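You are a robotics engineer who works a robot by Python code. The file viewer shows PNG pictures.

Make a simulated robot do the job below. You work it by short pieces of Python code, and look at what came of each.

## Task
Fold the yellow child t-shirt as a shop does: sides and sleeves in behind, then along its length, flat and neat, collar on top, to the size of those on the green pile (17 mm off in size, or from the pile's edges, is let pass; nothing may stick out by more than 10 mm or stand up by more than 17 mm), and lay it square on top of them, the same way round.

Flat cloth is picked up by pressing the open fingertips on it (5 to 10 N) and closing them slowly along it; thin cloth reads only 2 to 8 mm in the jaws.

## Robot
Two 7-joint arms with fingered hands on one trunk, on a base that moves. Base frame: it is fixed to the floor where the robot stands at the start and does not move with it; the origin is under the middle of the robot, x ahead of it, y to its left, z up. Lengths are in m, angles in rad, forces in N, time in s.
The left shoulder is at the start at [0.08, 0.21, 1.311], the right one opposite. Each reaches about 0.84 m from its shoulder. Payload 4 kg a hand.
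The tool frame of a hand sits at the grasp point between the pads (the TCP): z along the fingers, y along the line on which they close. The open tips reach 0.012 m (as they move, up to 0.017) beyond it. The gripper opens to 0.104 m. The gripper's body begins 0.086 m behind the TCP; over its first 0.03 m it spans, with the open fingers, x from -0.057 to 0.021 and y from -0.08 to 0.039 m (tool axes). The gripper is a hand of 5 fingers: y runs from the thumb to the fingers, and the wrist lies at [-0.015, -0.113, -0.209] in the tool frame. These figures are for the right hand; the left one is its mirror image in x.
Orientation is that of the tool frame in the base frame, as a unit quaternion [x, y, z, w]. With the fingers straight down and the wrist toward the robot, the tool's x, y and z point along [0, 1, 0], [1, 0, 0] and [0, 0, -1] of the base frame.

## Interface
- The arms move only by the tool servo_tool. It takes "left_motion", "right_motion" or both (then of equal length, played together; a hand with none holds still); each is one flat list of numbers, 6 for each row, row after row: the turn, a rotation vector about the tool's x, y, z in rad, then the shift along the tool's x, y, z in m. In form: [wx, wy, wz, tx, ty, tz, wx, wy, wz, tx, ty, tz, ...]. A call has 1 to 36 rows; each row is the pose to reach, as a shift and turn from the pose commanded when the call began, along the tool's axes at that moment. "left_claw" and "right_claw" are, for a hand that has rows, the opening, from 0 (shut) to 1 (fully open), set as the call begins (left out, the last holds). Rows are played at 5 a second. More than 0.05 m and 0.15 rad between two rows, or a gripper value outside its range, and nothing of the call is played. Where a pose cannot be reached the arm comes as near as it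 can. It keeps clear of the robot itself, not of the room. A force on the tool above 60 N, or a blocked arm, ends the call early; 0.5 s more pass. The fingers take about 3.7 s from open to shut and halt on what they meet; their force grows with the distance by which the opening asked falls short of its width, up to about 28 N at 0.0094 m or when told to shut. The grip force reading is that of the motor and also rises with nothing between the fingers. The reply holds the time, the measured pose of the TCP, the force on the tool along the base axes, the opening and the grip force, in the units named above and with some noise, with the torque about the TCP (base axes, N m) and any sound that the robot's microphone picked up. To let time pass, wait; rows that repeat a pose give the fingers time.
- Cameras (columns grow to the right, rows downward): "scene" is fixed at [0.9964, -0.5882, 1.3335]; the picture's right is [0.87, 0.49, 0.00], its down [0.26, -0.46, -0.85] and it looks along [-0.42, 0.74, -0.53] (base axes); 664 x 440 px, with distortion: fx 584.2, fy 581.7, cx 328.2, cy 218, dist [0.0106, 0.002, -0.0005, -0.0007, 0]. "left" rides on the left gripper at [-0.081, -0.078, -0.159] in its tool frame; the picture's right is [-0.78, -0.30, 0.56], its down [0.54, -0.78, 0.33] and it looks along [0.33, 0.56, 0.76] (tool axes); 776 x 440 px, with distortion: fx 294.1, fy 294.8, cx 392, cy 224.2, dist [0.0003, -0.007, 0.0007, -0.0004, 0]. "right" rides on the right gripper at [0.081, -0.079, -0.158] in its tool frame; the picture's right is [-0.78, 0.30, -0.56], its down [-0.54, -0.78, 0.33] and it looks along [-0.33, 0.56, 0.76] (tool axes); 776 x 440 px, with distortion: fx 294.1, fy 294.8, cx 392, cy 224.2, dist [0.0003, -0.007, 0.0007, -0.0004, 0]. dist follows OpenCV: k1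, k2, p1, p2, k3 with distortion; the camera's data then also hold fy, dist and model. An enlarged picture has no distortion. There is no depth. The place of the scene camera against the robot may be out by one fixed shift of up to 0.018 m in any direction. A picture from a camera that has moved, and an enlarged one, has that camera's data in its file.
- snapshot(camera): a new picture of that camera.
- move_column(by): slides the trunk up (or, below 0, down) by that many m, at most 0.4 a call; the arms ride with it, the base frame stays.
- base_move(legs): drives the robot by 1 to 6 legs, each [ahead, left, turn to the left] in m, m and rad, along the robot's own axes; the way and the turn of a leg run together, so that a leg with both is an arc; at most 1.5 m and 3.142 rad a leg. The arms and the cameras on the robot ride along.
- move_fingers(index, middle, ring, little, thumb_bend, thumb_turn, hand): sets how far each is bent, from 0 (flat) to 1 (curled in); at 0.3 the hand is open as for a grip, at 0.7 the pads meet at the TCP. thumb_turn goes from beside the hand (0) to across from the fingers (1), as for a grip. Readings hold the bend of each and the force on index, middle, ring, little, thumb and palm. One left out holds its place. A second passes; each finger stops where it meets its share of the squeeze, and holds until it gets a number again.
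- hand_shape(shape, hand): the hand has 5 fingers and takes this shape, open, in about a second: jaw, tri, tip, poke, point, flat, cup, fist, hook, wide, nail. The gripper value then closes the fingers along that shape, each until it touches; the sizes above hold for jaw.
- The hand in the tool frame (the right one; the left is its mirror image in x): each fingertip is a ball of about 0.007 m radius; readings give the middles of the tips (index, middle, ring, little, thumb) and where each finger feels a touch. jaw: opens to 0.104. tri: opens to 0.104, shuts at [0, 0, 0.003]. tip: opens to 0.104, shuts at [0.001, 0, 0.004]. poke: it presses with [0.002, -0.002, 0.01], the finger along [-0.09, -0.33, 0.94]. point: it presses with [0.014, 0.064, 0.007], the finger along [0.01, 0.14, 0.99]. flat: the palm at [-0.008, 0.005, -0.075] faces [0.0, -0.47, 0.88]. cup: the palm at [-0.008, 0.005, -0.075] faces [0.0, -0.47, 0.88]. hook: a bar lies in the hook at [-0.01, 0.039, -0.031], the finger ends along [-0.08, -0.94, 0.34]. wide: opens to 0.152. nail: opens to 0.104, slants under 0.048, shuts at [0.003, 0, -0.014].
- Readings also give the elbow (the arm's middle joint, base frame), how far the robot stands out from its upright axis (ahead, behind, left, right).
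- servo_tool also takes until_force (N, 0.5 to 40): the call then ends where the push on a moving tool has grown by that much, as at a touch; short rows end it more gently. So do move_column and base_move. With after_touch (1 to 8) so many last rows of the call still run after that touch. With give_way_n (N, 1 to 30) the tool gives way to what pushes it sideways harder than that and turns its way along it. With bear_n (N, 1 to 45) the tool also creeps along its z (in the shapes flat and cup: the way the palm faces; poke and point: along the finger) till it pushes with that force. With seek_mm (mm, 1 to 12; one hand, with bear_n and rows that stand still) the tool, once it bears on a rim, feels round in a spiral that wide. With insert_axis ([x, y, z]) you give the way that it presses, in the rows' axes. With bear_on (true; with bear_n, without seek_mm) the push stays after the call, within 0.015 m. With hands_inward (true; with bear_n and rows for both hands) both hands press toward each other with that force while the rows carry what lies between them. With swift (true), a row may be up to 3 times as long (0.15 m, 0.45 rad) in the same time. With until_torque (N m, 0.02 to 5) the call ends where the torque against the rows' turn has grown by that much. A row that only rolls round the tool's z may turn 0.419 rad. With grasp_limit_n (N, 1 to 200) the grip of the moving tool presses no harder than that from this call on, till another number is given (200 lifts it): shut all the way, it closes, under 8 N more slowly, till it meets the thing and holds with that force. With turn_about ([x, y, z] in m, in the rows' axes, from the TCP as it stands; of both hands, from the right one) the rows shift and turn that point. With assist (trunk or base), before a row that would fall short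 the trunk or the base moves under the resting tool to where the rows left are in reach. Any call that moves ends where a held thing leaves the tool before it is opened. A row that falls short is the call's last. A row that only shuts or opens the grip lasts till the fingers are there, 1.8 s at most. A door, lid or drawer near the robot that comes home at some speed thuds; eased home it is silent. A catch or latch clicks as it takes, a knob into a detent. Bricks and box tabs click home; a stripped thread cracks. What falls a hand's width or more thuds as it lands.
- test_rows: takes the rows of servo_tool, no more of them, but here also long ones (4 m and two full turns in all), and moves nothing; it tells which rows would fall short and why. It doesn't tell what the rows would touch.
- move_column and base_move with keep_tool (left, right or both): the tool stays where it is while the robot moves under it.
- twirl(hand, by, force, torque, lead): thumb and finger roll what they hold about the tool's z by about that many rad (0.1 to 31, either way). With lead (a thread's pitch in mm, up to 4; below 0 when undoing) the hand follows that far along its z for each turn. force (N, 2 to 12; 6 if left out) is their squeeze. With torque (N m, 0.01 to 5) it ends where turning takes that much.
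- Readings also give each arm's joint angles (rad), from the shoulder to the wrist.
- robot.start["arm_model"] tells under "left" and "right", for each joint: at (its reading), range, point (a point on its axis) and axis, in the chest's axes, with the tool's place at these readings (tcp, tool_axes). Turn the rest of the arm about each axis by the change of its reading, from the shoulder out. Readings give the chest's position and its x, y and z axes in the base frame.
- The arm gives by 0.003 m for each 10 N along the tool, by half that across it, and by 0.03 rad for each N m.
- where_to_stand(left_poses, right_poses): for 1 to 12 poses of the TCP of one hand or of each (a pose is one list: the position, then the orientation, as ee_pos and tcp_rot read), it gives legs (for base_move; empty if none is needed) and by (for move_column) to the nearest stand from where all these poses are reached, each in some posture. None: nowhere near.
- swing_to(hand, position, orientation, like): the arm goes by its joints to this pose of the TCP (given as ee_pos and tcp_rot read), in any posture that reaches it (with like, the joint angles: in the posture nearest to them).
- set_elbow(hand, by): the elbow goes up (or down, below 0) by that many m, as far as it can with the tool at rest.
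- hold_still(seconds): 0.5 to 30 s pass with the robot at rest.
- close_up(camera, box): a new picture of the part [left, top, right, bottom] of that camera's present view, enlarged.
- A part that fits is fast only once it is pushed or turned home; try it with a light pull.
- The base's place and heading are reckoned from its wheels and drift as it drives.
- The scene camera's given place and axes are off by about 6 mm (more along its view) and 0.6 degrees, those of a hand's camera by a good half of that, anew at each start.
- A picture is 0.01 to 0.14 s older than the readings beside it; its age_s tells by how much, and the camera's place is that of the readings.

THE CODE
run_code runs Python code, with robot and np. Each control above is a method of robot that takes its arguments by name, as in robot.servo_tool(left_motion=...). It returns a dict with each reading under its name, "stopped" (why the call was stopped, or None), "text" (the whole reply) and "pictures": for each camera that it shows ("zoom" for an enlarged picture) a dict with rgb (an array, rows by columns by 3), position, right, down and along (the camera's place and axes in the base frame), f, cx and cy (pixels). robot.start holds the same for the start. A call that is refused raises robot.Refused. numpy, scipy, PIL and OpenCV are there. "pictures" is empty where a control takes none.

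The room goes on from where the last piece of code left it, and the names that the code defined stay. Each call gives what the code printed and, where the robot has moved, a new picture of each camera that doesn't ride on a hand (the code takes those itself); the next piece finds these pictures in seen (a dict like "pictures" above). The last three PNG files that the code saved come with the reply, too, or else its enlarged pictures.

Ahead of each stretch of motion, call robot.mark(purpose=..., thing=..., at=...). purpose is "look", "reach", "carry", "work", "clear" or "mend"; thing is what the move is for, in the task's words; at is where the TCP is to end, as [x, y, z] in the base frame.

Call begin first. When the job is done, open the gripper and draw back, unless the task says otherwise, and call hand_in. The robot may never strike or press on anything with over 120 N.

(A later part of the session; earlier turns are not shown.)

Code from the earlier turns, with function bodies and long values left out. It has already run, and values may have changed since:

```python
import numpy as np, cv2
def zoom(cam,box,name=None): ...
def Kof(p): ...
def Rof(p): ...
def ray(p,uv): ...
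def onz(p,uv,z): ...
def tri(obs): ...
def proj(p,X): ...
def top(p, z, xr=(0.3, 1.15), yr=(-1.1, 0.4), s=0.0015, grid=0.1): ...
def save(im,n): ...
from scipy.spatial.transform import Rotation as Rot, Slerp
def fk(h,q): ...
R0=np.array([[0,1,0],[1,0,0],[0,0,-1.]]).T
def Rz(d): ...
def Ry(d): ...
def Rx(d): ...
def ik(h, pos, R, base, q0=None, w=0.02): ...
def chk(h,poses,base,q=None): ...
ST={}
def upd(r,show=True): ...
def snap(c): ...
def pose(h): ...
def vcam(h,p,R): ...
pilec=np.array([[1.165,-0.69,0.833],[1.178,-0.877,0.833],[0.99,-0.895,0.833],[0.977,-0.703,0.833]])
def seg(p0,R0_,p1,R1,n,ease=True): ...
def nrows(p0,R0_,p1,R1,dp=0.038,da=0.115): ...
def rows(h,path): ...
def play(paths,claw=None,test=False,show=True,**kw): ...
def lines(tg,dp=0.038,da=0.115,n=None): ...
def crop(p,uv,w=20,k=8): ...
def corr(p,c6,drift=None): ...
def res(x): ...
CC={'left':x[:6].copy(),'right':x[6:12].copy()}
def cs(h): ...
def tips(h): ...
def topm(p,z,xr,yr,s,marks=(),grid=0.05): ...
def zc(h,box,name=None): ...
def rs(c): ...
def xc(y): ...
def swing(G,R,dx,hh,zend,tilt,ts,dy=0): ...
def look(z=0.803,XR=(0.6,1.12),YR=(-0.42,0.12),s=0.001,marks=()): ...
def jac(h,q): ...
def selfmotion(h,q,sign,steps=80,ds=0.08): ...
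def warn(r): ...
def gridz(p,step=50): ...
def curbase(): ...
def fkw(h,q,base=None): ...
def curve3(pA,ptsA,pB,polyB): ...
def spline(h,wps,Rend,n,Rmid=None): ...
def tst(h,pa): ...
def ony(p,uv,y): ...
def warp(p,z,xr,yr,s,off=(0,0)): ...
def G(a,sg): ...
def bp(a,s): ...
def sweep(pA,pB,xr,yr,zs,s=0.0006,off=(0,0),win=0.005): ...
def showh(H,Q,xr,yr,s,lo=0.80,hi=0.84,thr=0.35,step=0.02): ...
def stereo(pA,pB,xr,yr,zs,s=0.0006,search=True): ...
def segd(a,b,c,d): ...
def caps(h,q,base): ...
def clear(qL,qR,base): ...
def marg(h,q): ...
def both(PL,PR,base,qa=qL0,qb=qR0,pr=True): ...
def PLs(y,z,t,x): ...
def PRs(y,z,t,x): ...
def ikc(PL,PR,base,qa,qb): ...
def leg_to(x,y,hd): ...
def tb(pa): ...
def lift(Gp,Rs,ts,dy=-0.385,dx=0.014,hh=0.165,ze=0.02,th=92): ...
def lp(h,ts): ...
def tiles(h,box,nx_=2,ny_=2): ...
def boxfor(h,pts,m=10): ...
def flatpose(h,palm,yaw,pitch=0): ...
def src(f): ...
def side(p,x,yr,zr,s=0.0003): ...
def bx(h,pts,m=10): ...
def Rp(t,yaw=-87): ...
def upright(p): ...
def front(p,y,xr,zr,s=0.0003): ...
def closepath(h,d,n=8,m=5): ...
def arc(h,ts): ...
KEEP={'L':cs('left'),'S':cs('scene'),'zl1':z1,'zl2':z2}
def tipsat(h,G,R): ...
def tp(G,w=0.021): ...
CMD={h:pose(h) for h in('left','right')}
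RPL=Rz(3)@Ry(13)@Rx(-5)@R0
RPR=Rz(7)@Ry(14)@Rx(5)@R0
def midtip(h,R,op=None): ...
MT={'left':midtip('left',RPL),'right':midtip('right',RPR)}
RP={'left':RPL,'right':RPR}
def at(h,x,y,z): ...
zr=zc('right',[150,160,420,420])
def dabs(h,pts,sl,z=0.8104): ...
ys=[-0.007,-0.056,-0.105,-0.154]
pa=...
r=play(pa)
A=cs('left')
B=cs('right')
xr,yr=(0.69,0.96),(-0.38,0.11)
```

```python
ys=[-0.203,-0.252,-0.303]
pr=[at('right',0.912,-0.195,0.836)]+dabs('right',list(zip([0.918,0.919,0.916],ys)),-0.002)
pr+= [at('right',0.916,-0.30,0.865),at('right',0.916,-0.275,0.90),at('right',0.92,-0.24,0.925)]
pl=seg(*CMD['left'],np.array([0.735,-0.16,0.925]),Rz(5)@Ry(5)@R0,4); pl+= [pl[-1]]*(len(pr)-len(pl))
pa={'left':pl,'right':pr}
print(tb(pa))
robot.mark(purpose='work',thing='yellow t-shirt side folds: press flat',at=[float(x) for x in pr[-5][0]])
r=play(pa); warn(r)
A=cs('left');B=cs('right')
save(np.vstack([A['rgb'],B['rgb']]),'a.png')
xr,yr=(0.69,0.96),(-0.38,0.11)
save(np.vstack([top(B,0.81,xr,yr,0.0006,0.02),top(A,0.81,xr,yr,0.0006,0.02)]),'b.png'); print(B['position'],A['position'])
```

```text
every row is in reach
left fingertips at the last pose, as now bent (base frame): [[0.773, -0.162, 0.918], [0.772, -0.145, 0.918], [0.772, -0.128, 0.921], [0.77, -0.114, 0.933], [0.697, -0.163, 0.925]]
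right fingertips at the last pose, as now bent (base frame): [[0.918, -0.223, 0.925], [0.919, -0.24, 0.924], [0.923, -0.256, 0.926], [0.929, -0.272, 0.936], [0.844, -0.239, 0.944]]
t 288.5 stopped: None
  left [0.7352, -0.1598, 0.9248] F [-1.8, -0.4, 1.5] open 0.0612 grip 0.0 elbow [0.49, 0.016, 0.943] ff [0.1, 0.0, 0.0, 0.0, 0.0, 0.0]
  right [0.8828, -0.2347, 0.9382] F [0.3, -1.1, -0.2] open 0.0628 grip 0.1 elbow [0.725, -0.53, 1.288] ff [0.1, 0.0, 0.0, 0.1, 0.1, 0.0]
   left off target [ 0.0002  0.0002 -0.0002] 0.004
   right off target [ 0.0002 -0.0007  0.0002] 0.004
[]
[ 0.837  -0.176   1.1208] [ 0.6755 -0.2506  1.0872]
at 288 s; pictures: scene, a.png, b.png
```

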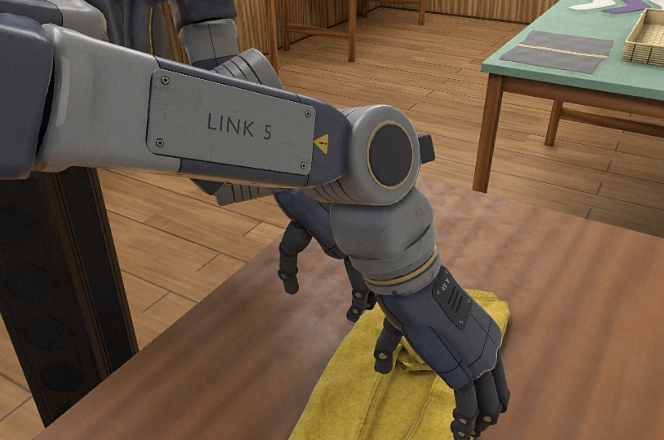

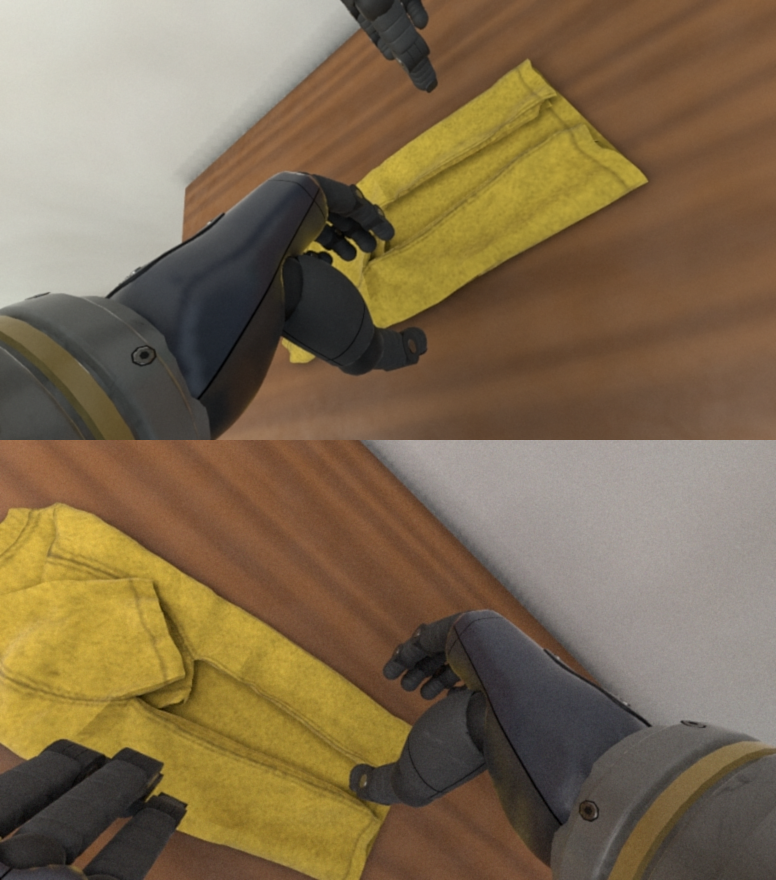

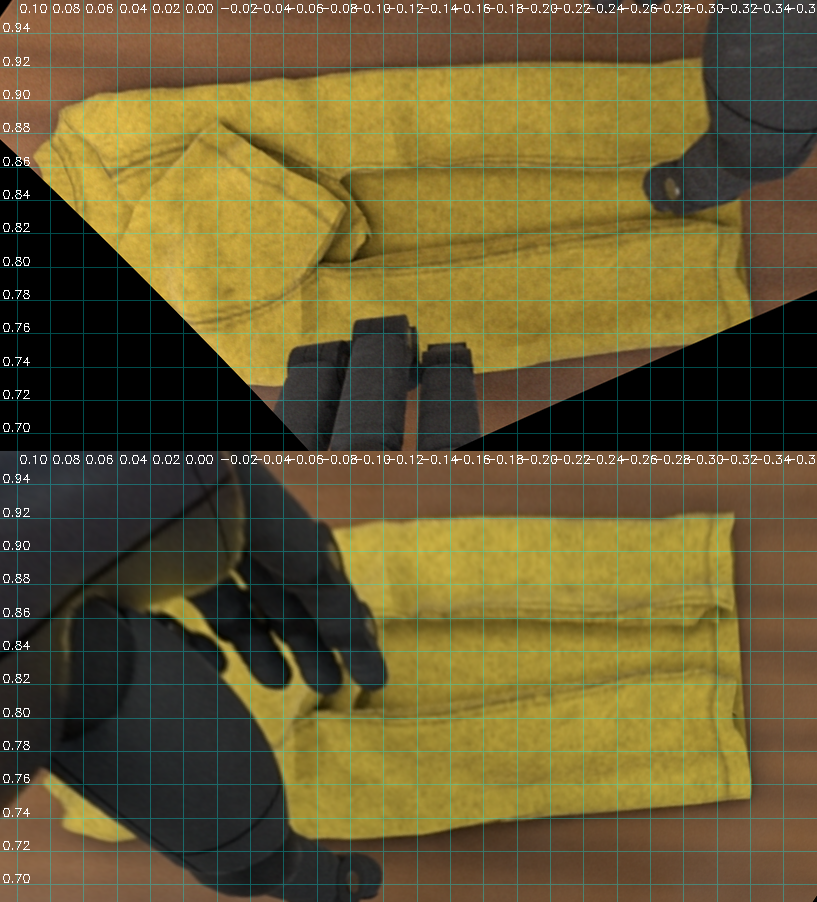

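```python
KEEP.update({'A288':A,'B288':B})
robot.mark(purpose='reach',thing='yellow t-shirt hem corners',at=[0.76,-0.32,0.82])
r=upd(robot.hand_shape(shape='tip',hand='left'),False); r=upd(robot.hand_shape(shape='tip',hand='right'),False)
print(curbase())
r=upd(robot.base_move(legs=[leg_to(0.42,-0.49,30)])); warn(r)
CMD={h:pose(h) for h in('left','right')}
A=cs('left');B=cs('right')
save(np.vstack([A['rgb'],B['rgb']]),'a.png'); print(curbase(),pilec)
```

```text
(0.41340000000000005, -0.1328, np.float64(29.965692685342056), 1.212)
t 293.7 stopped: None
  left [0.7379, -0.516, 0.9248] F [-0.5, -0.4, 0.5] open 0.0979 grip 0.0 elbow [0.493, -0.337, 0.941] ff [0.0, 0.0, 0.0, 0.0, 0.0, 0.0]
  right [0.8854, -0.5917, 0.9379] F [0.1, 0.8, 0.0] open 0.0991 grip 0.1 elbow [0.723, -0.894, 1.257] ff [0.0, 0.1, 0.1, 0.1, 0.0, 0.0]
[]
(0.4164, -0.4916, np.float64(29.507326449237397), 1.2109) [[ 1.165 -0.69   0.833]
 [ 1.178 -0.877  0.833]
 [ 0.99  -0.895  0.833]
 [ 0.977 -0.703  0.833]]
at 295 s; pictures: scene, a.png
```

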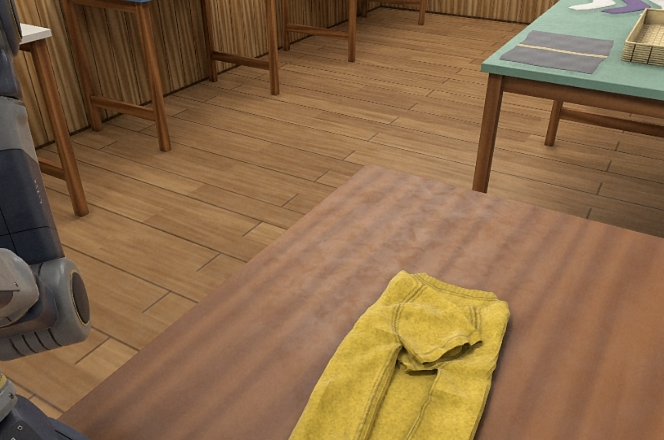

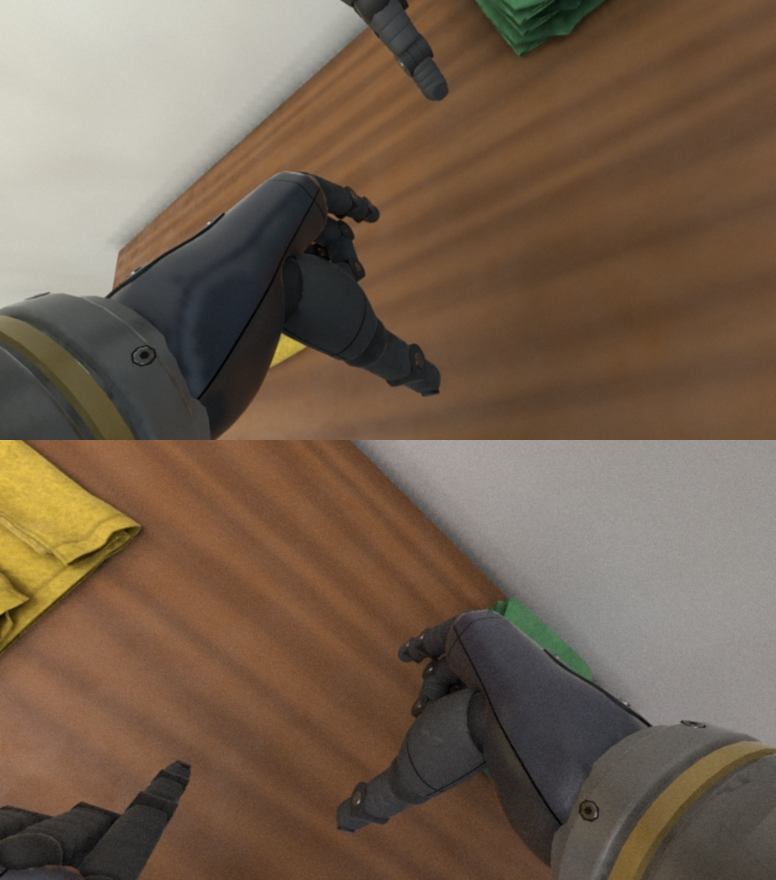

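```python
GP=np.array([[1.148,-0.680,0.848],[1.159,-0.857,0.848],[0.964,-0.863,0.848],[0.931,-0.728,0.848],[0.955,-0.683,0.848],[0.955,-0.683,0.805]])
def freeR(uv):
    u,v=uv[:,0],uv[:,1]
    lim=np.where(u<380,440,np.where(u<490,165,np.where(u<660,165+0.66*(u-490),278)))
    return np.min(np.r_[lim-v,776-u,v,u])
res=[]
for y in(-0.58,-0.54,-0.5,-0.46,-0.42):
  for z in (0.90,0.93):
    for rx in range(0,45,5):
      for yaw in range(-20,30,5):
        for ry in (0,5,10,15,20,25):
            R=Rz(yaw)@Ry(ry)@Rx(rx)@R0; p=np.array([0.90,y,z])
            m=freeR(proj(vcam('right',p,R),GP))
            f=(y+0.59)/0.23; Rn=Slerp([0,1],Rot.from_matrix([CMD['right'][1],Rx(38)@R0]))(min(1,f+0.2)).as_matrix()
            if m>5: res.append((np.degrees(np.linalg.norm(Rot.from_matrix(Rn.T@R).as_rotvec())),y,z,rx,yaw,ry,m))
res.sort(); print(np.round(res[:12],2))
```

```text
[]
at 295 s; pictures: none, as the robot has not moved
```

```python
def freeL(uv):
    u,v=uv[:,0],uv[:,1]
    ok=np.where(v<165,np.minimum(165-v+0*u,1e3),u-450)
    ok=np.maximum(ok,u-450)
    return np.min(np.r_[ok,776-u,v,u,440-v])
for h,fr in(('right',freeR),('left',freeL)):
    res=[]; p0,Rc=CMD[h]
    for dy in(0,0.04,0.08):
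      for rx in range(-20,45,5):
        for yaw in range(-50,30,5):
          for ry in range(-25,35,5):
            R=Rz(yaw)@Ry(ry)@Rx(rx)@R0; p=p0+[0,dy,0]
            m=fr(proj(vcam(h,p,R),GP))
            if m>5:
                a=lambda A_,B_:np.degrees(np.linalg.norm(Rot.from_matrix(A_.T@B_).as_rotvec()))
                Re=Rx(40)@R0
                res.append((a(Rc,R)+a(R,Re)-a(Rc,Re),dy,rx,yaw,ry,m))
    res.sort(); print(h); print(np.round(res[:6],2))
```

```text
right
[[115.94   0.   -20.   -45.   -25.    82.18]
 [122.89   0.   -20.   -50.   -25.    67.75]
 [122.89   0.04 -20.   -50.   -25.    81.1 ]]
left
[[ 34.28   0.     0.   -15.   -15.     5.21]
 [ 34.45   0.    -5.   -15.   -10.     8.13]
 [ 34.58   0.    -5.   -10.   -15.    18.8 ]
 [ 34.59   0.    -5.     0.   -20.    13.91]
 [ 34.67   0.   -10.     0.   -15.    14.67]
 [ 35.54   0.     0.   -10.   -20.    11.69]]
at 295 s; pictures: none, as the robot has not moved
```

```python
TL=(np.array([0.755,-0.49,0.935]),Rz(-6)@Ry(-19)@Rx(-4)@R0); TR=(np.array([0.905,-0.455,0.925]),Rz(8)@Ry(4)@Rx(10)@R0)
qa,qb=np.array(ST['left_joint angles']),np.array(ST['right_joint angles'])
qa,qb,e,m,c=ikc(TL,TR,curbase(),qa,qb); print(e,m,clear(qa,qb,curbase()))
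print(np.round(proj(vcam('left',*TL),GP)))
pa=lines({'left':TL,'right':TR},n=5); print(tb(pa))
```

```text
4.013828519601362e-05 0.4662190693209314 ((np.float64(0.059), 'fing', 'thumb'), (np.float64(0.056), 'Lupper'))
[[462.  88.]
 [548.  18.]
 [657.  14.]
 [572.  95.]
 [525. 115.]
 [536. 141.]]
every row is in reach
left fingertips at the last pose, as now bent (base frame): [[0.811, -0.494, 0.952], [0.738, -0.474, 0.977], [0.735, -0.457, 0.983], [0.732, -0.445, 0.988], [0.7, -0.482, 0.914]]
right fingertips at the last pose, as now bent (base frame): [[0.962, -0.445, 0.919], [0.906, -0.47, 0.97], [0.906, -0.487, 0.975], [0.906, -0.499, 0.979], [0.845, -0.461, 0.927]]
at 298 s; pictures: scene
```

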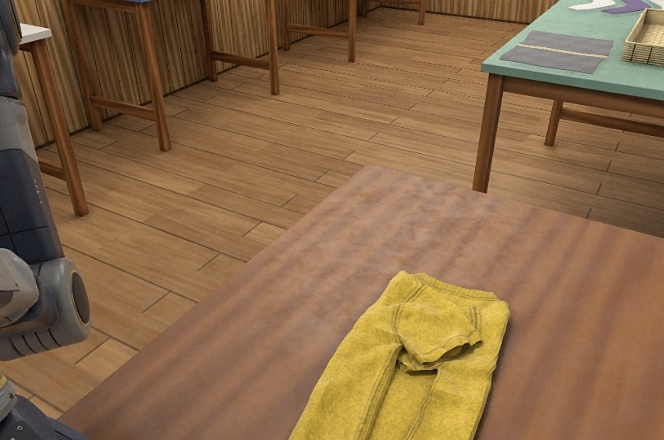

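```python
robot.mark(purpose='look',thing='green pile',at=[float(x) for x in TL[0]])
r=play(pa,claw={'left':0.25,'right':0.25}); warn(r)
A=cs('left');B=cs('right')
save(np.vstack([A['rgb'],B['rgb']]),'a.png')
PZ=zc('left',[430,0,700,153],'b.png'); print(PZ['position'])
xr,yr=(0.90,1.20),(-0.91,-0.64)
save(np.hstack([top(PZ,0.848,xr,yr,0.0005,0.02),top(PZ,0.803,xr,yr,0.0005,0.02)]),'c.png')
```

```text
t 299.7 stopped: None
  left [0.7556, -0.4876, 0.9353] F [-2.6, -3.1, 0.0] open 0.0285 grip 4.2 elbow [0.411, -0.274, 0.91] ff [0.0, 0.0, 0.0, 0.0, 0.0, 0.1]
  right [0.9064, -0.4532, 0.9248] F [-0.6, -1.2, -0.2] open 0.0281 grip 1.9 elbow [0.828, -0.811, 1.192] ff [0.0, 0.0, 0.0, 0.0, 0.0, 0.1]
   left off target [0.0006 0.0024 0.0003] 0.003
   right off target [ 0.0014  0.0018 -0.0002] 0.006
[]
[ 0.6192 -0.5475  1.0623]
at 300 s; pictures: scene, a.png, b.png, c.png
```

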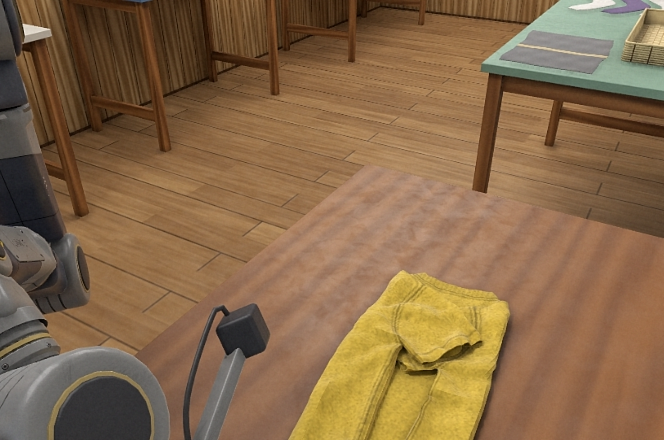

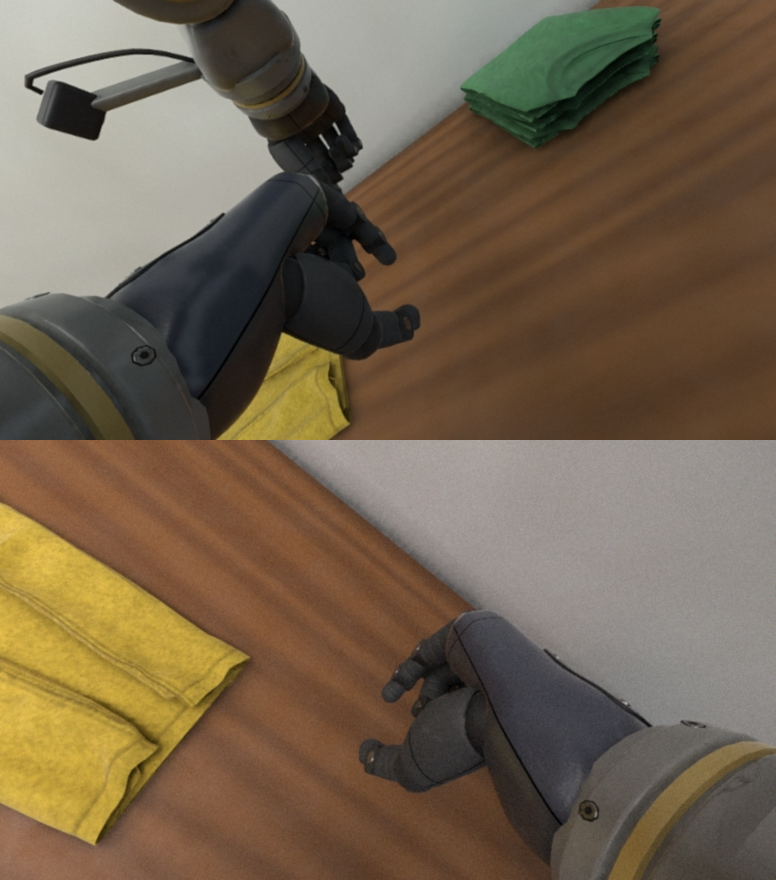

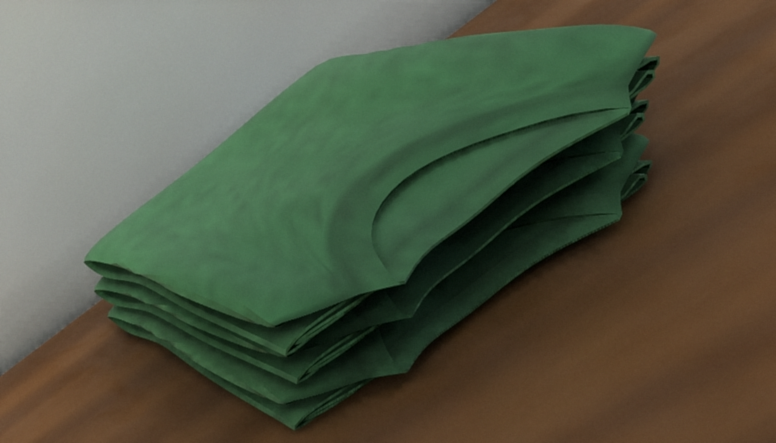

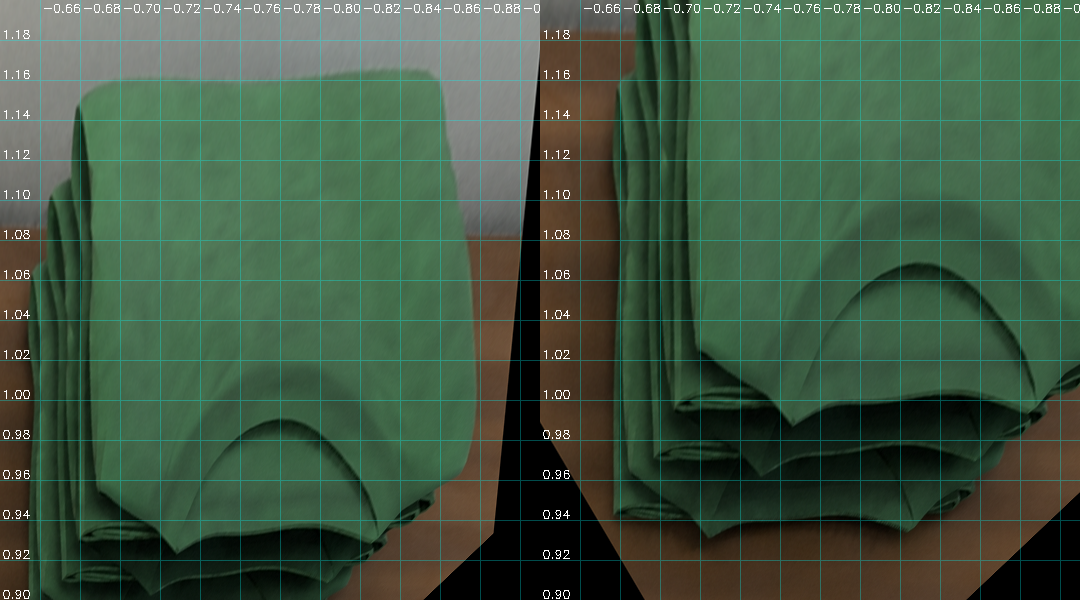

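```python
KEEP['PZ300']=PZ
zb=zc('right',[0,150,290,420]); save(zb['rgb'],'a.png')
xr,yr=(0.71,0.96),(-0.38,-0.20)
save(top(zb,0.807,xr,yr,0.0003,0.01),'b.png'); print(zb['position'])
for uv in ((249,217),(96,404)): print(onz(B,uv,0.806))
```

```text
[ 0.8318 -0.4134  1.1029]
[ 0.9269 -0.3315  0.806 ]
[ 0.7565 -0.3449  0.806 ]
at 300 s; pictures: a.png, b.png
```

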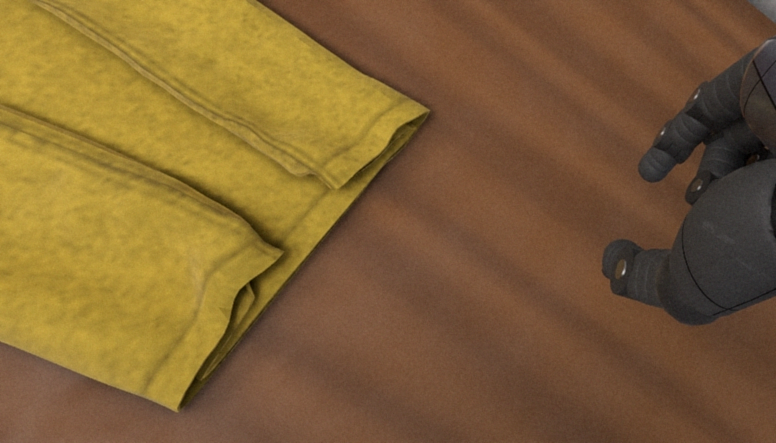

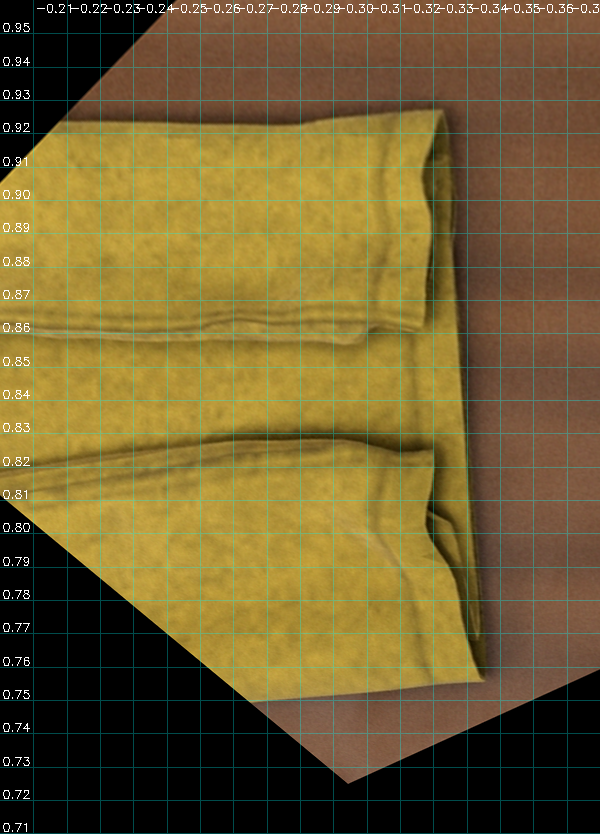

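```python
RL=Rz(3)@Ry(-1.5)@Rx(42)@R0; RR=Rz(2)@Ry(0.5)@Rx(38)@R0
GL=np.array([0.7645,-0.326,0.8125]); GR=np.array([0.916,-0.315,0.8128])
pa={'left':spline('left',[[0.76,-0.385,0.875],GL+[0,-0.008,0.014]],RL,10),'right':spline('right',[[0.912,-0.375,0.875],GR+[0,-0.008,0.014]],RR,10)}
print(tb({'left':pa['left']+[(GL,RL)],'right':pa['right']+[(GR,RR)]}))
robot.mark(purpose='reach',thing='yellow t-shirt hem corners',at=[float(x) for x in GL])
r=play(pa); warn(r)
A=cs('left');B=cs('right')
mk=list(tipsat('left',GL,RL))+list(tipsat('right',GR,RR)); print(np.round(mk,4))
xr,yr=(0.71,0.96),(-0.38,-0.24)
save(np.hstack([topm(A,0.807,xr,yr,0.0004,mk,0.02),topm(B,0.807,xr,yr,0.0004,mk,0.02)]),'b.png')
save(np.vstack([A['rgb'],B['rgb']]),'a.png')
```

```text
every row is in reach
left fingertips at the last pose, as now bent (base frame): [[0.782, -0.323, 0.81], [0.761, -0.352, 0.854], [0.757, -0.345, 0.869], [0.755, -0.342, 0.882], [0.74, -0.327, 0.809]]
right fingertips at the last pose, as now bent (base frame): [[0.935, -0.311, 0.81], [0.912, -0.351, 0.844], [0.909, -0.368, 0.841], [0.909, -0.381, 0.84], [0.892, -0.314, 0.811]]
t 302.2 stopped: None
  left [0.7641, -0.3342, 0.8256] F [-0.3, 2.3, 3.3] open 0.0257 grip 0.0 elbow [0.429, -0.28, 0.915] ff [0.0, 0.1, 0.0, 0.0, 0.0, 0.0]
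  right [0.9141, -0.3219, 0.8267] F [-0.8, -0.5, 2.9] open 0.0254 grip 0.0 elbow [0.788, -0.764, 1.03] ff [0.1, 0.1, 0.0, 0.0, 0.0, 0.0]
   left off target [-0.0004 -0.0002 -0.0009] 0.002
   right off target [-0.0019  0.0011 -0.0001] 0.011
[]
[[ 0.7844 -0.3222  0.8106]
 [ 0.7431 -0.3251  0.8103]
 [ 0.9356 -0.3099  0.81  ]
 [ 0.8952 -0.3141  0.8101]]
at 302 s; pictures: scene, b.png, a.png
```

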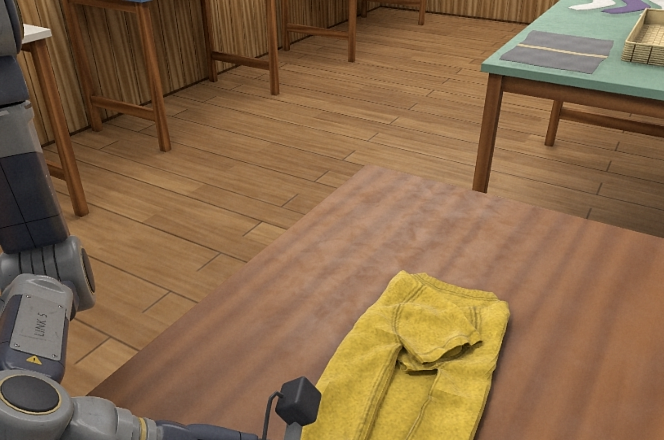

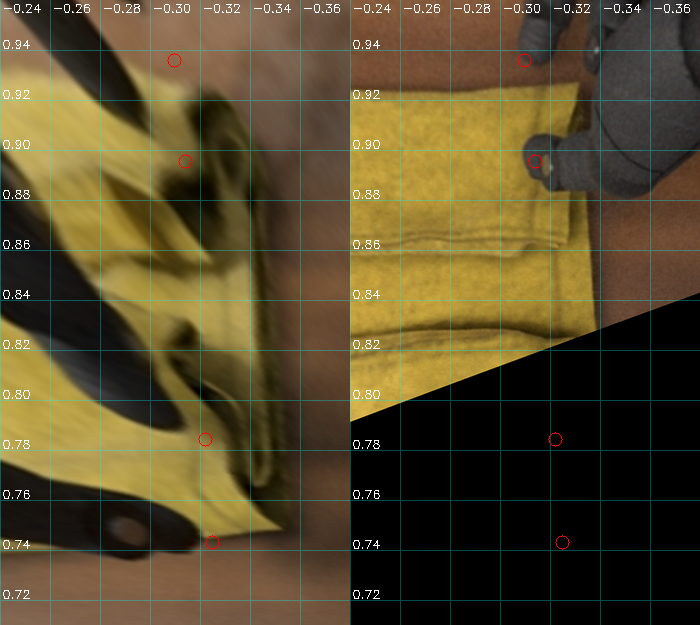

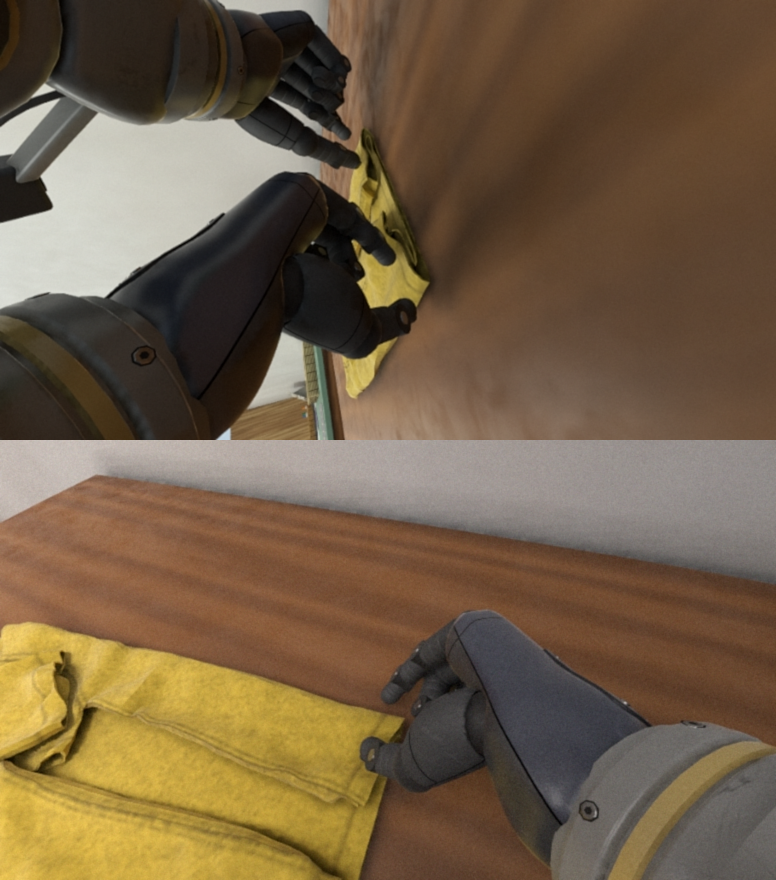

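```python
z1=zc('right',[0,170,220,345],'a.png'); z2=zoom('scene',[380,290,500,390],'b.png'); z2=corr(z2,CC['scene'])
print(z1['position'])
```

```text
[ 0.8372 -0.3638  1.0041]
at 302 s; pictures: a.png, b.png
```

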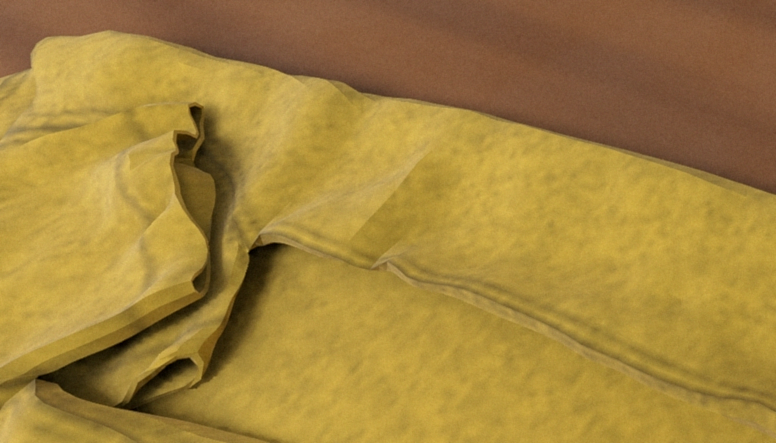

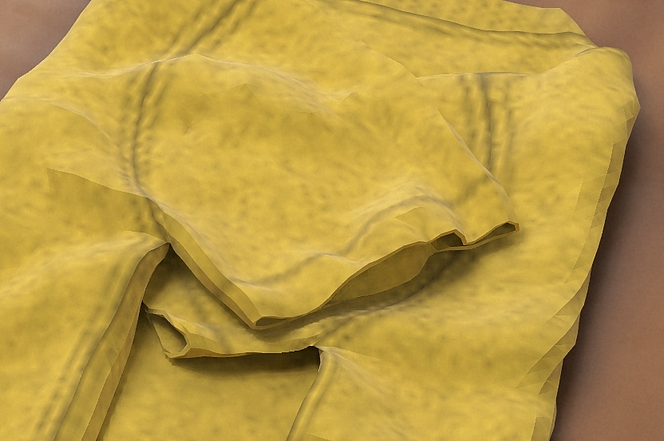

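```python
GL=np.array([0.7625,-0.327,0.8108]); GR=np.array([0.9165,-0.316,0.8108])
pa=lines({'left':(GL,RL),'right':(GR,RR)},n=3)
for h in pa: pa[h].append(pa[h][-1])
r=play(pa); warn(r)
print(tips('left')[[0,4]],tips('right')[[0,4]])
z1=zc('left',[320,200,520,345]); z2=zc('right',[290,220,490,345])
save(upright(z1),'a.png'); save(z2['rgb'],'b.png')
```

```text
t 303.2 stopped: None
  left [0.7629, -0.3282, 0.813] F [1.0, 0.0, 8.3] open 0.0261 grip 0.2 elbow [0.422, -0.276, 0.914] ff [0.0, 0.0, 0.0, 0.1, 0.5, 0.0]
  right [0.9171, -0.3173, 0.8129] F [-0.9, -0.3, 6.8] open 0.0257 grip 0.0 elbow [0.781, -0.757, 1.018] ff [0.0, 0.0, 0.1, 0.0, 0.0, 0.0]
   left off target [ 0.0004 -0.0012  0.0022] 0.005
   right off target [ 0.0006 -0.0013  0.0021] 0.012
[]
[[ 0.7828 -0.3245  0.8112]
 [ 0.7415 -0.3272  0.8107]] [[ 0.9368 -0.3123  0.8102]
 [ 0.8956 -0.3138  0.8122]]
at 303 s; pictures: scene, a.png, b.png
```

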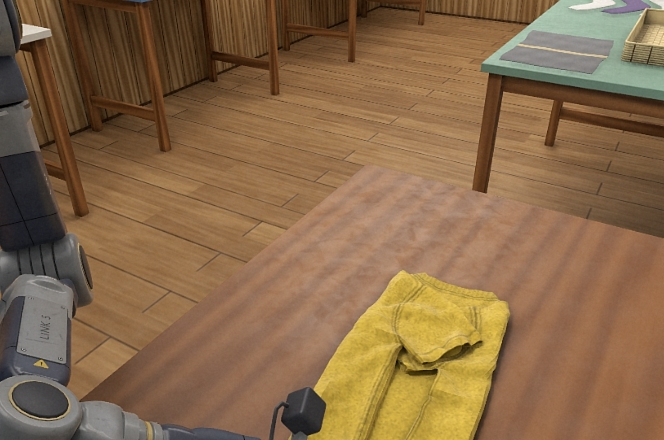

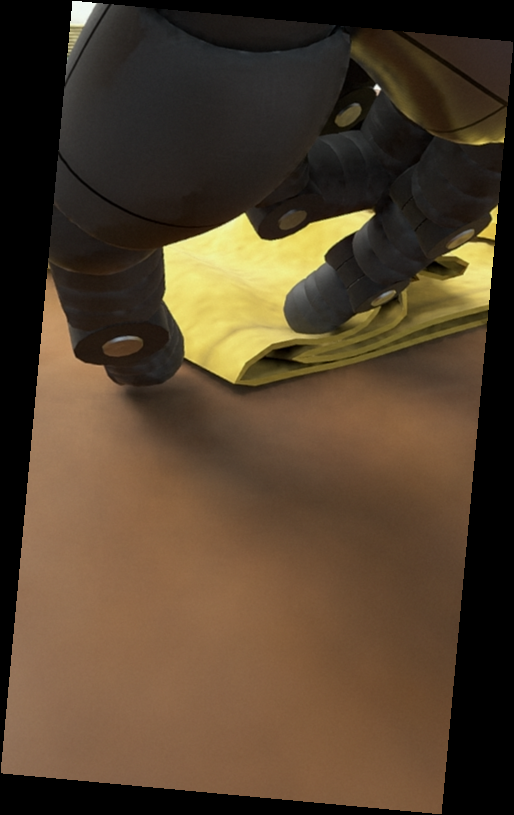

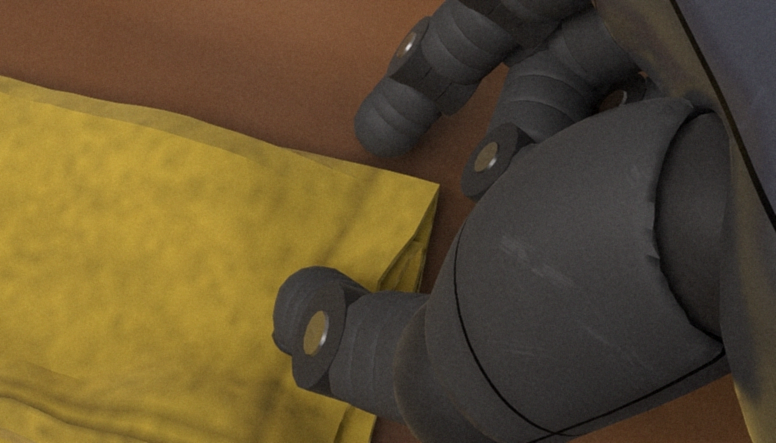

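```python
def closetilt(h,d,ry,n=8,m=4,mt=1):
    p,R=CMD[h]; return [(p+np.array([d[0],d[1],0])*min(1,(i+1)/m)+np.array([0,0,d[2]]),Ry(ry*min(1,(i+1)/mt))@R) for i in range(n)]
pa={'left':closetilt('left',[0.010,0,-0.0008],-4.5),'right':closetilt('right',[-0.010,0,-0.0008],4.5)}
r=play(pa,claw={'left':0.008,'right':0.008},grasp_limit_n=8.5); warn(r)
print(ST['left_fingertips'],ST['right_fingertips'])
z1=zc('left',[320,200,520,345]); z2=zc('right',[290,220,490,345])
save(upright(z1),'a.png'); save(z2['rgb'],'b.png')
```

```text
t 305.3 stopped: None
  left [0.7736, -0.3276, 0.8139] F [0.7, 3.8, 8.7] open 0.0 grip 8.8 elbow [0.42, -0.275, 0.913] ff [0.1, 0.0, 0.0, 0.0, 0.0, 0.0]
  right [0.9071, -0.3168, 0.8119] F [-0.1, 0.3, 3.7] open 0.0 grip 8.8 elbow [0.791, -0.757, 1.027] ff [0.0, 0.1, 0.0, 0.0, 0.0, 0.1]
   left off target [0.0007 0.0006 0.0017] 0.007
   right off target [ 0.      0.0005 -0.0002] 0.004
[]
[[-0.0011, 0.0064, 0.0048], [0.0092, -0.0027, -0.05], [0.0256, -0.0071, -0.0576], [0.0353, -0.0079, -0.0635], [0.0011, -0.0072, 0.0036]] [[0.0028, 0.005, 0.0048], [-0.0092, -0.004, -0.0528], [-0.0248, -0.0068, -0.0612], [-0.036, -0.0077, -0.0671], [0.003, -0.0085, 0.0041]]
at 307 s; pictures: scene, a.png, b.png
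```

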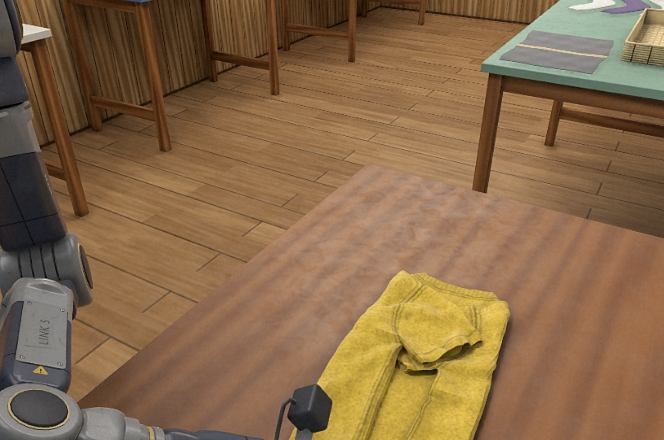

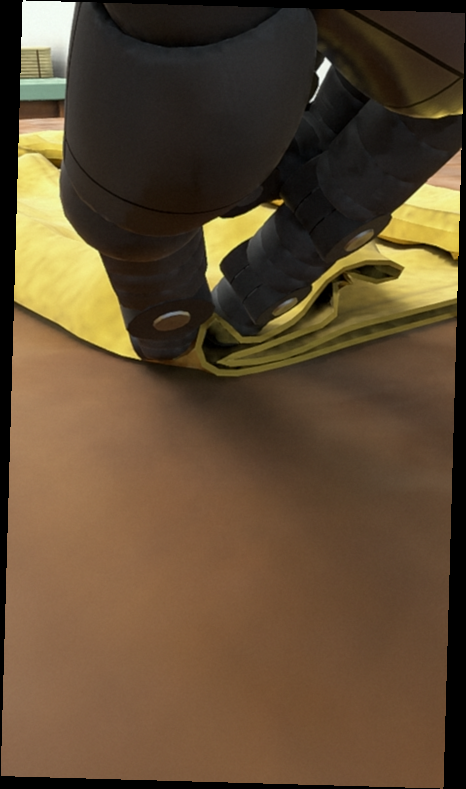

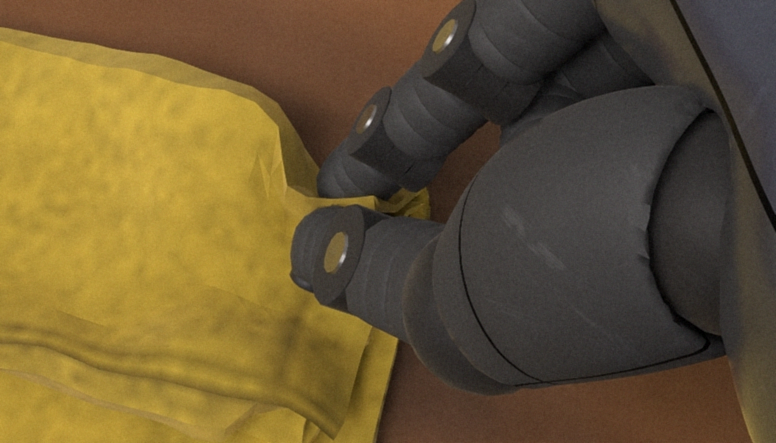

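```python
G0={h:(CMD[h][0]-np.array([0,0,0.001]),CMD[h][1]) for h in CMD}
PAR={'left':dict(sp=-0.010,dx=-0.019,dy=0.371,th=-90),'right':dict(sp=0.010,dx=-0.017,dy=0.378,th=-84)}
def arc2(h,ts):
    q=PAR[h]; out=lift(G0[h][0],G0[h][1],ts,dy=q['dy'],dx=q['dx'],hh=0.158,ze=0.017,th=q['th'])
    return [(p+np.array([q['sp']*min(1,t/0.12),0,0]),R) for (p,R),t in zip(out,ts)]
pa={h:arc2(h,np.linspace(0,0.5,12)[1:]) for h in G0}
print(tb(pa))
pa={h:arc2(h,[0.025,0.06,0.105,0.15]) for h in G0}
robot.mark(purpose='work',thing='yellow t-shirt: fold along its length',at=[float(x) for x in arc2('left',[1])[0][0]])
r=play(pa); warn(r)
print(ST['left_fingertips'],ST['right_fingertips'])
A=cs('left');B=cs('right')
save(np.vstack([A['rgb'],B['rgb']]),'a.png')
z1=zc('left',[280,90,560,400]); save(upright(z1),'b.png')
```

```text
every row is in reach
left fingertips at the last pose, as now bent (base frame): [[0.76, -0.142, 0.971], [0.748, -0.13, 1.033], [0.744, -0.114, 1.04], [0.741, -0.102, 1.044], [0.746, -0.142, 0.971]]
right fingertips at the last pose, as now bent (base frame): [[0.913, -0.125, 0.97], [0.91, -0.132, 1.035], [0.909, -0.148, 1.042], [0.907, -0.16, 1.048], [0.899, -0.124, 0.972]]
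t 309.5 stopped: None
  left [0.7606, -0.2838, 0.873] F [-0.1, 0.7, 1.6] open 0.0 grip 8.5 elbow [0.398, -0.265, 0.91] ff [0.0, 0.0, 0.0, 0.1, 0.0, 0.0]
  right [0.9147, -0.2728, 0.8737] F [0.2, 1.1, 0.5] open 0.0 grip 8.6 elbow [0.856, -0.675, 1.078] ff [0.1, 0.1, 0.0, 0.0, 0.0, 0.1]
   left off target [-0.0008  0.0006 -0.0039] 0.003
   right off target [-0.0004 -0.0001 -0.0012] 0.003
[]
[[-0.0008, 0.0041, 0.0042], [0.0089, -0.0018, -0.0578], [0.025, -0.0038, -0.0663], [0.0372, -0.0059, -0.0714], [0.001, -0.0092, 0.0048]] [[0.0028, 0.005, 0.0048], [-0.0084, -0.0029, -0.0598], [-0.0253, -0.0044, -0.0652], [-0.0361, -0.0059, -0.0698], [0.003, -0.0085, 0.0041]]
at 310 s; pictures: scene, a.png, b.png
```

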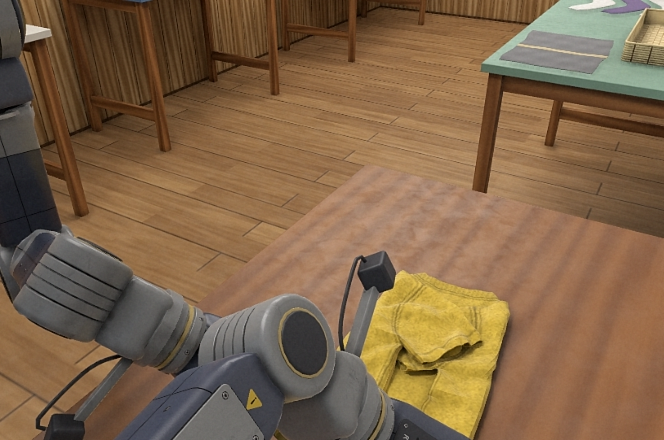

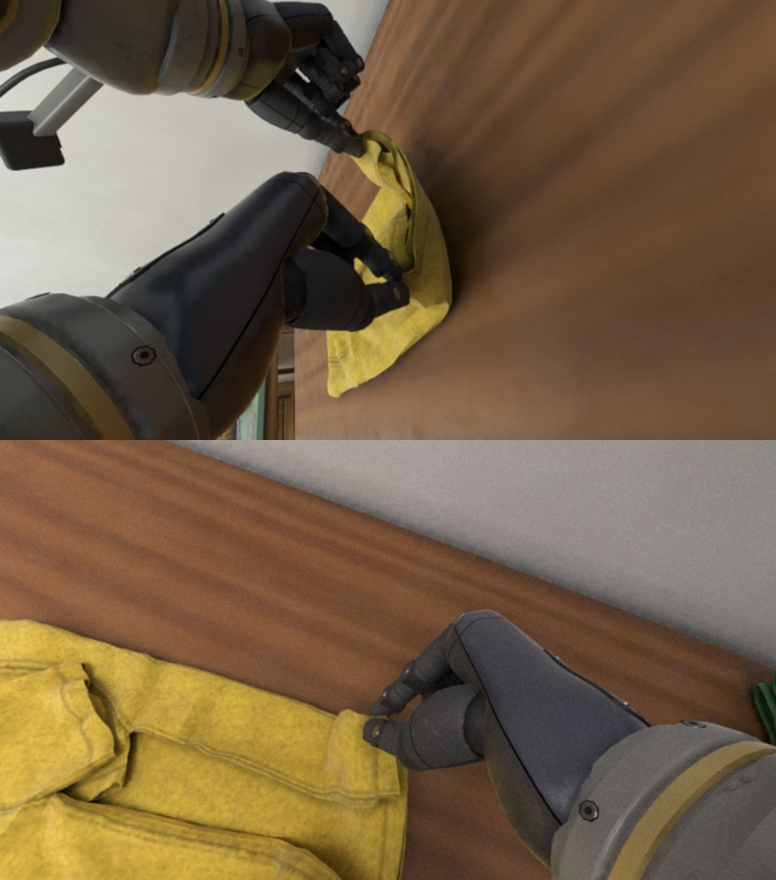

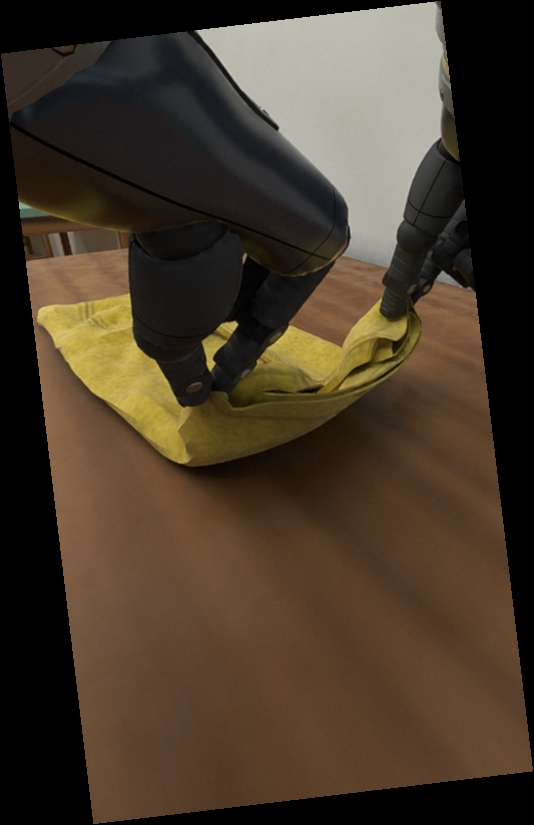

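```python
PAR['left'].update(sp=-0.013,dx=-0.017); PAR['right'].update(sp=0.013,dx=-0.018)
pa={h:arc2(h,np.linspace(0.15,0.5,8)[1:]) for h in G0}
r=play(pa); warn(r)
A0=cs('left');B0=cs('right')
before={h:CMD[h][0].copy() for h in CMD}
r=upd(robot.base_move(legs=[leg_to(0.42,-0.15,30)],keep_tool='both')); warn(r)
CMD={h:pose(h) for h in('left','right')}
print(curbase(),ST['left_joint angles'],ST['right_joint angles'],{h:CMD[h][0]-before[h] for h in CMD})
A=cs('left');B=cs('right')
save(np.vstack([A['rgb'],B['rgb']]),'a.png')
xr,yr=(0.69,0.96),(-0.16,0.13)
save(np.hstack([top(B0,0.81,xr,yr,0.0005,0.02),top(B,0.81,xr,yr,0.0005,0.02)]),'b.png')
pa={h:arc2(h,np.linspace(0.5,1,11)[1:]) for h in G0}
print(tb(pa))
```

```text
t 311.6 stopped: None
  left [0.752, -0.1414, 0.9798] F [-1.4, -0.7, 1.3] open 0.0 grip 8.7 elbow [0.502, -0.242, 0.935] ff [0.1, 0.0, 0.1, 0.0, 0.1, 0.0]
  right [0.91, -0.1275, 0.9773] F [0.8, 1.0, -0.3] open 0.0 grip 8.7 elbow [0.814, -0.428, 1.189] ff [0.0, 0.1, 0.1, 0.0, 0.0, 0.0]
   left off target [-0.0001  0.0007  0.0004] 0.003
   right off target [-0.0011  0.0003 -0.0001] 0.005
[]
t 319.7 stopped: None
  left [0.748, -0.1398, 0.9791] F [-1.0, -1.1, 0.6] open 0.0 grip 8.5 elbow [0.497, 0.005, 0.944] ff [0.0, 0.1, 0.0, 0.0, 0.0, 0.2]
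  right [0.9065, -0.1252, 0.9773] F [0.6, 1.3, -0.9] open 0.0 grip 8.1 elbow [0.856, -0.418, 1.161] ff [0.0, 0.1, 0.0, 0.0, 0.1, 0.0]
[]
(0.41600000000000004, -0.1444, np.float64(29.851101126315893), 1.2113) [-1.101, 0.543, -0.154, 1.89, -0.4, -1.885, 0.628] [0.92, 1.405, -1.536, 2.072, 0.873, -1.785, 1.583] {'left': array([-0.004 ,  0.0016, -0.0007]), 'right': array([-0.0035,  0.0023,  0.    ])}
every row is in reach
left fingertips at the last pose, as now bent (base frame): [[0.749, 0.04, 0.829], [0.738, 0.093, 0.863], [0.734, 0.109, 0.856], [0.731, 0.121, 0.851], [0.735, 0.041, 0.827]]
right fingertips at the last pose, as now bent (base frame): [[0.907, 0.06, 0.822], [0.904, 0.098, 0.876], [0.903, 0.091, 0.891], [0.901, 0.086, 0.903], [0.893, 0.061, 0.824]]
at 320 s; pictures: scene, a.png, b.png
```

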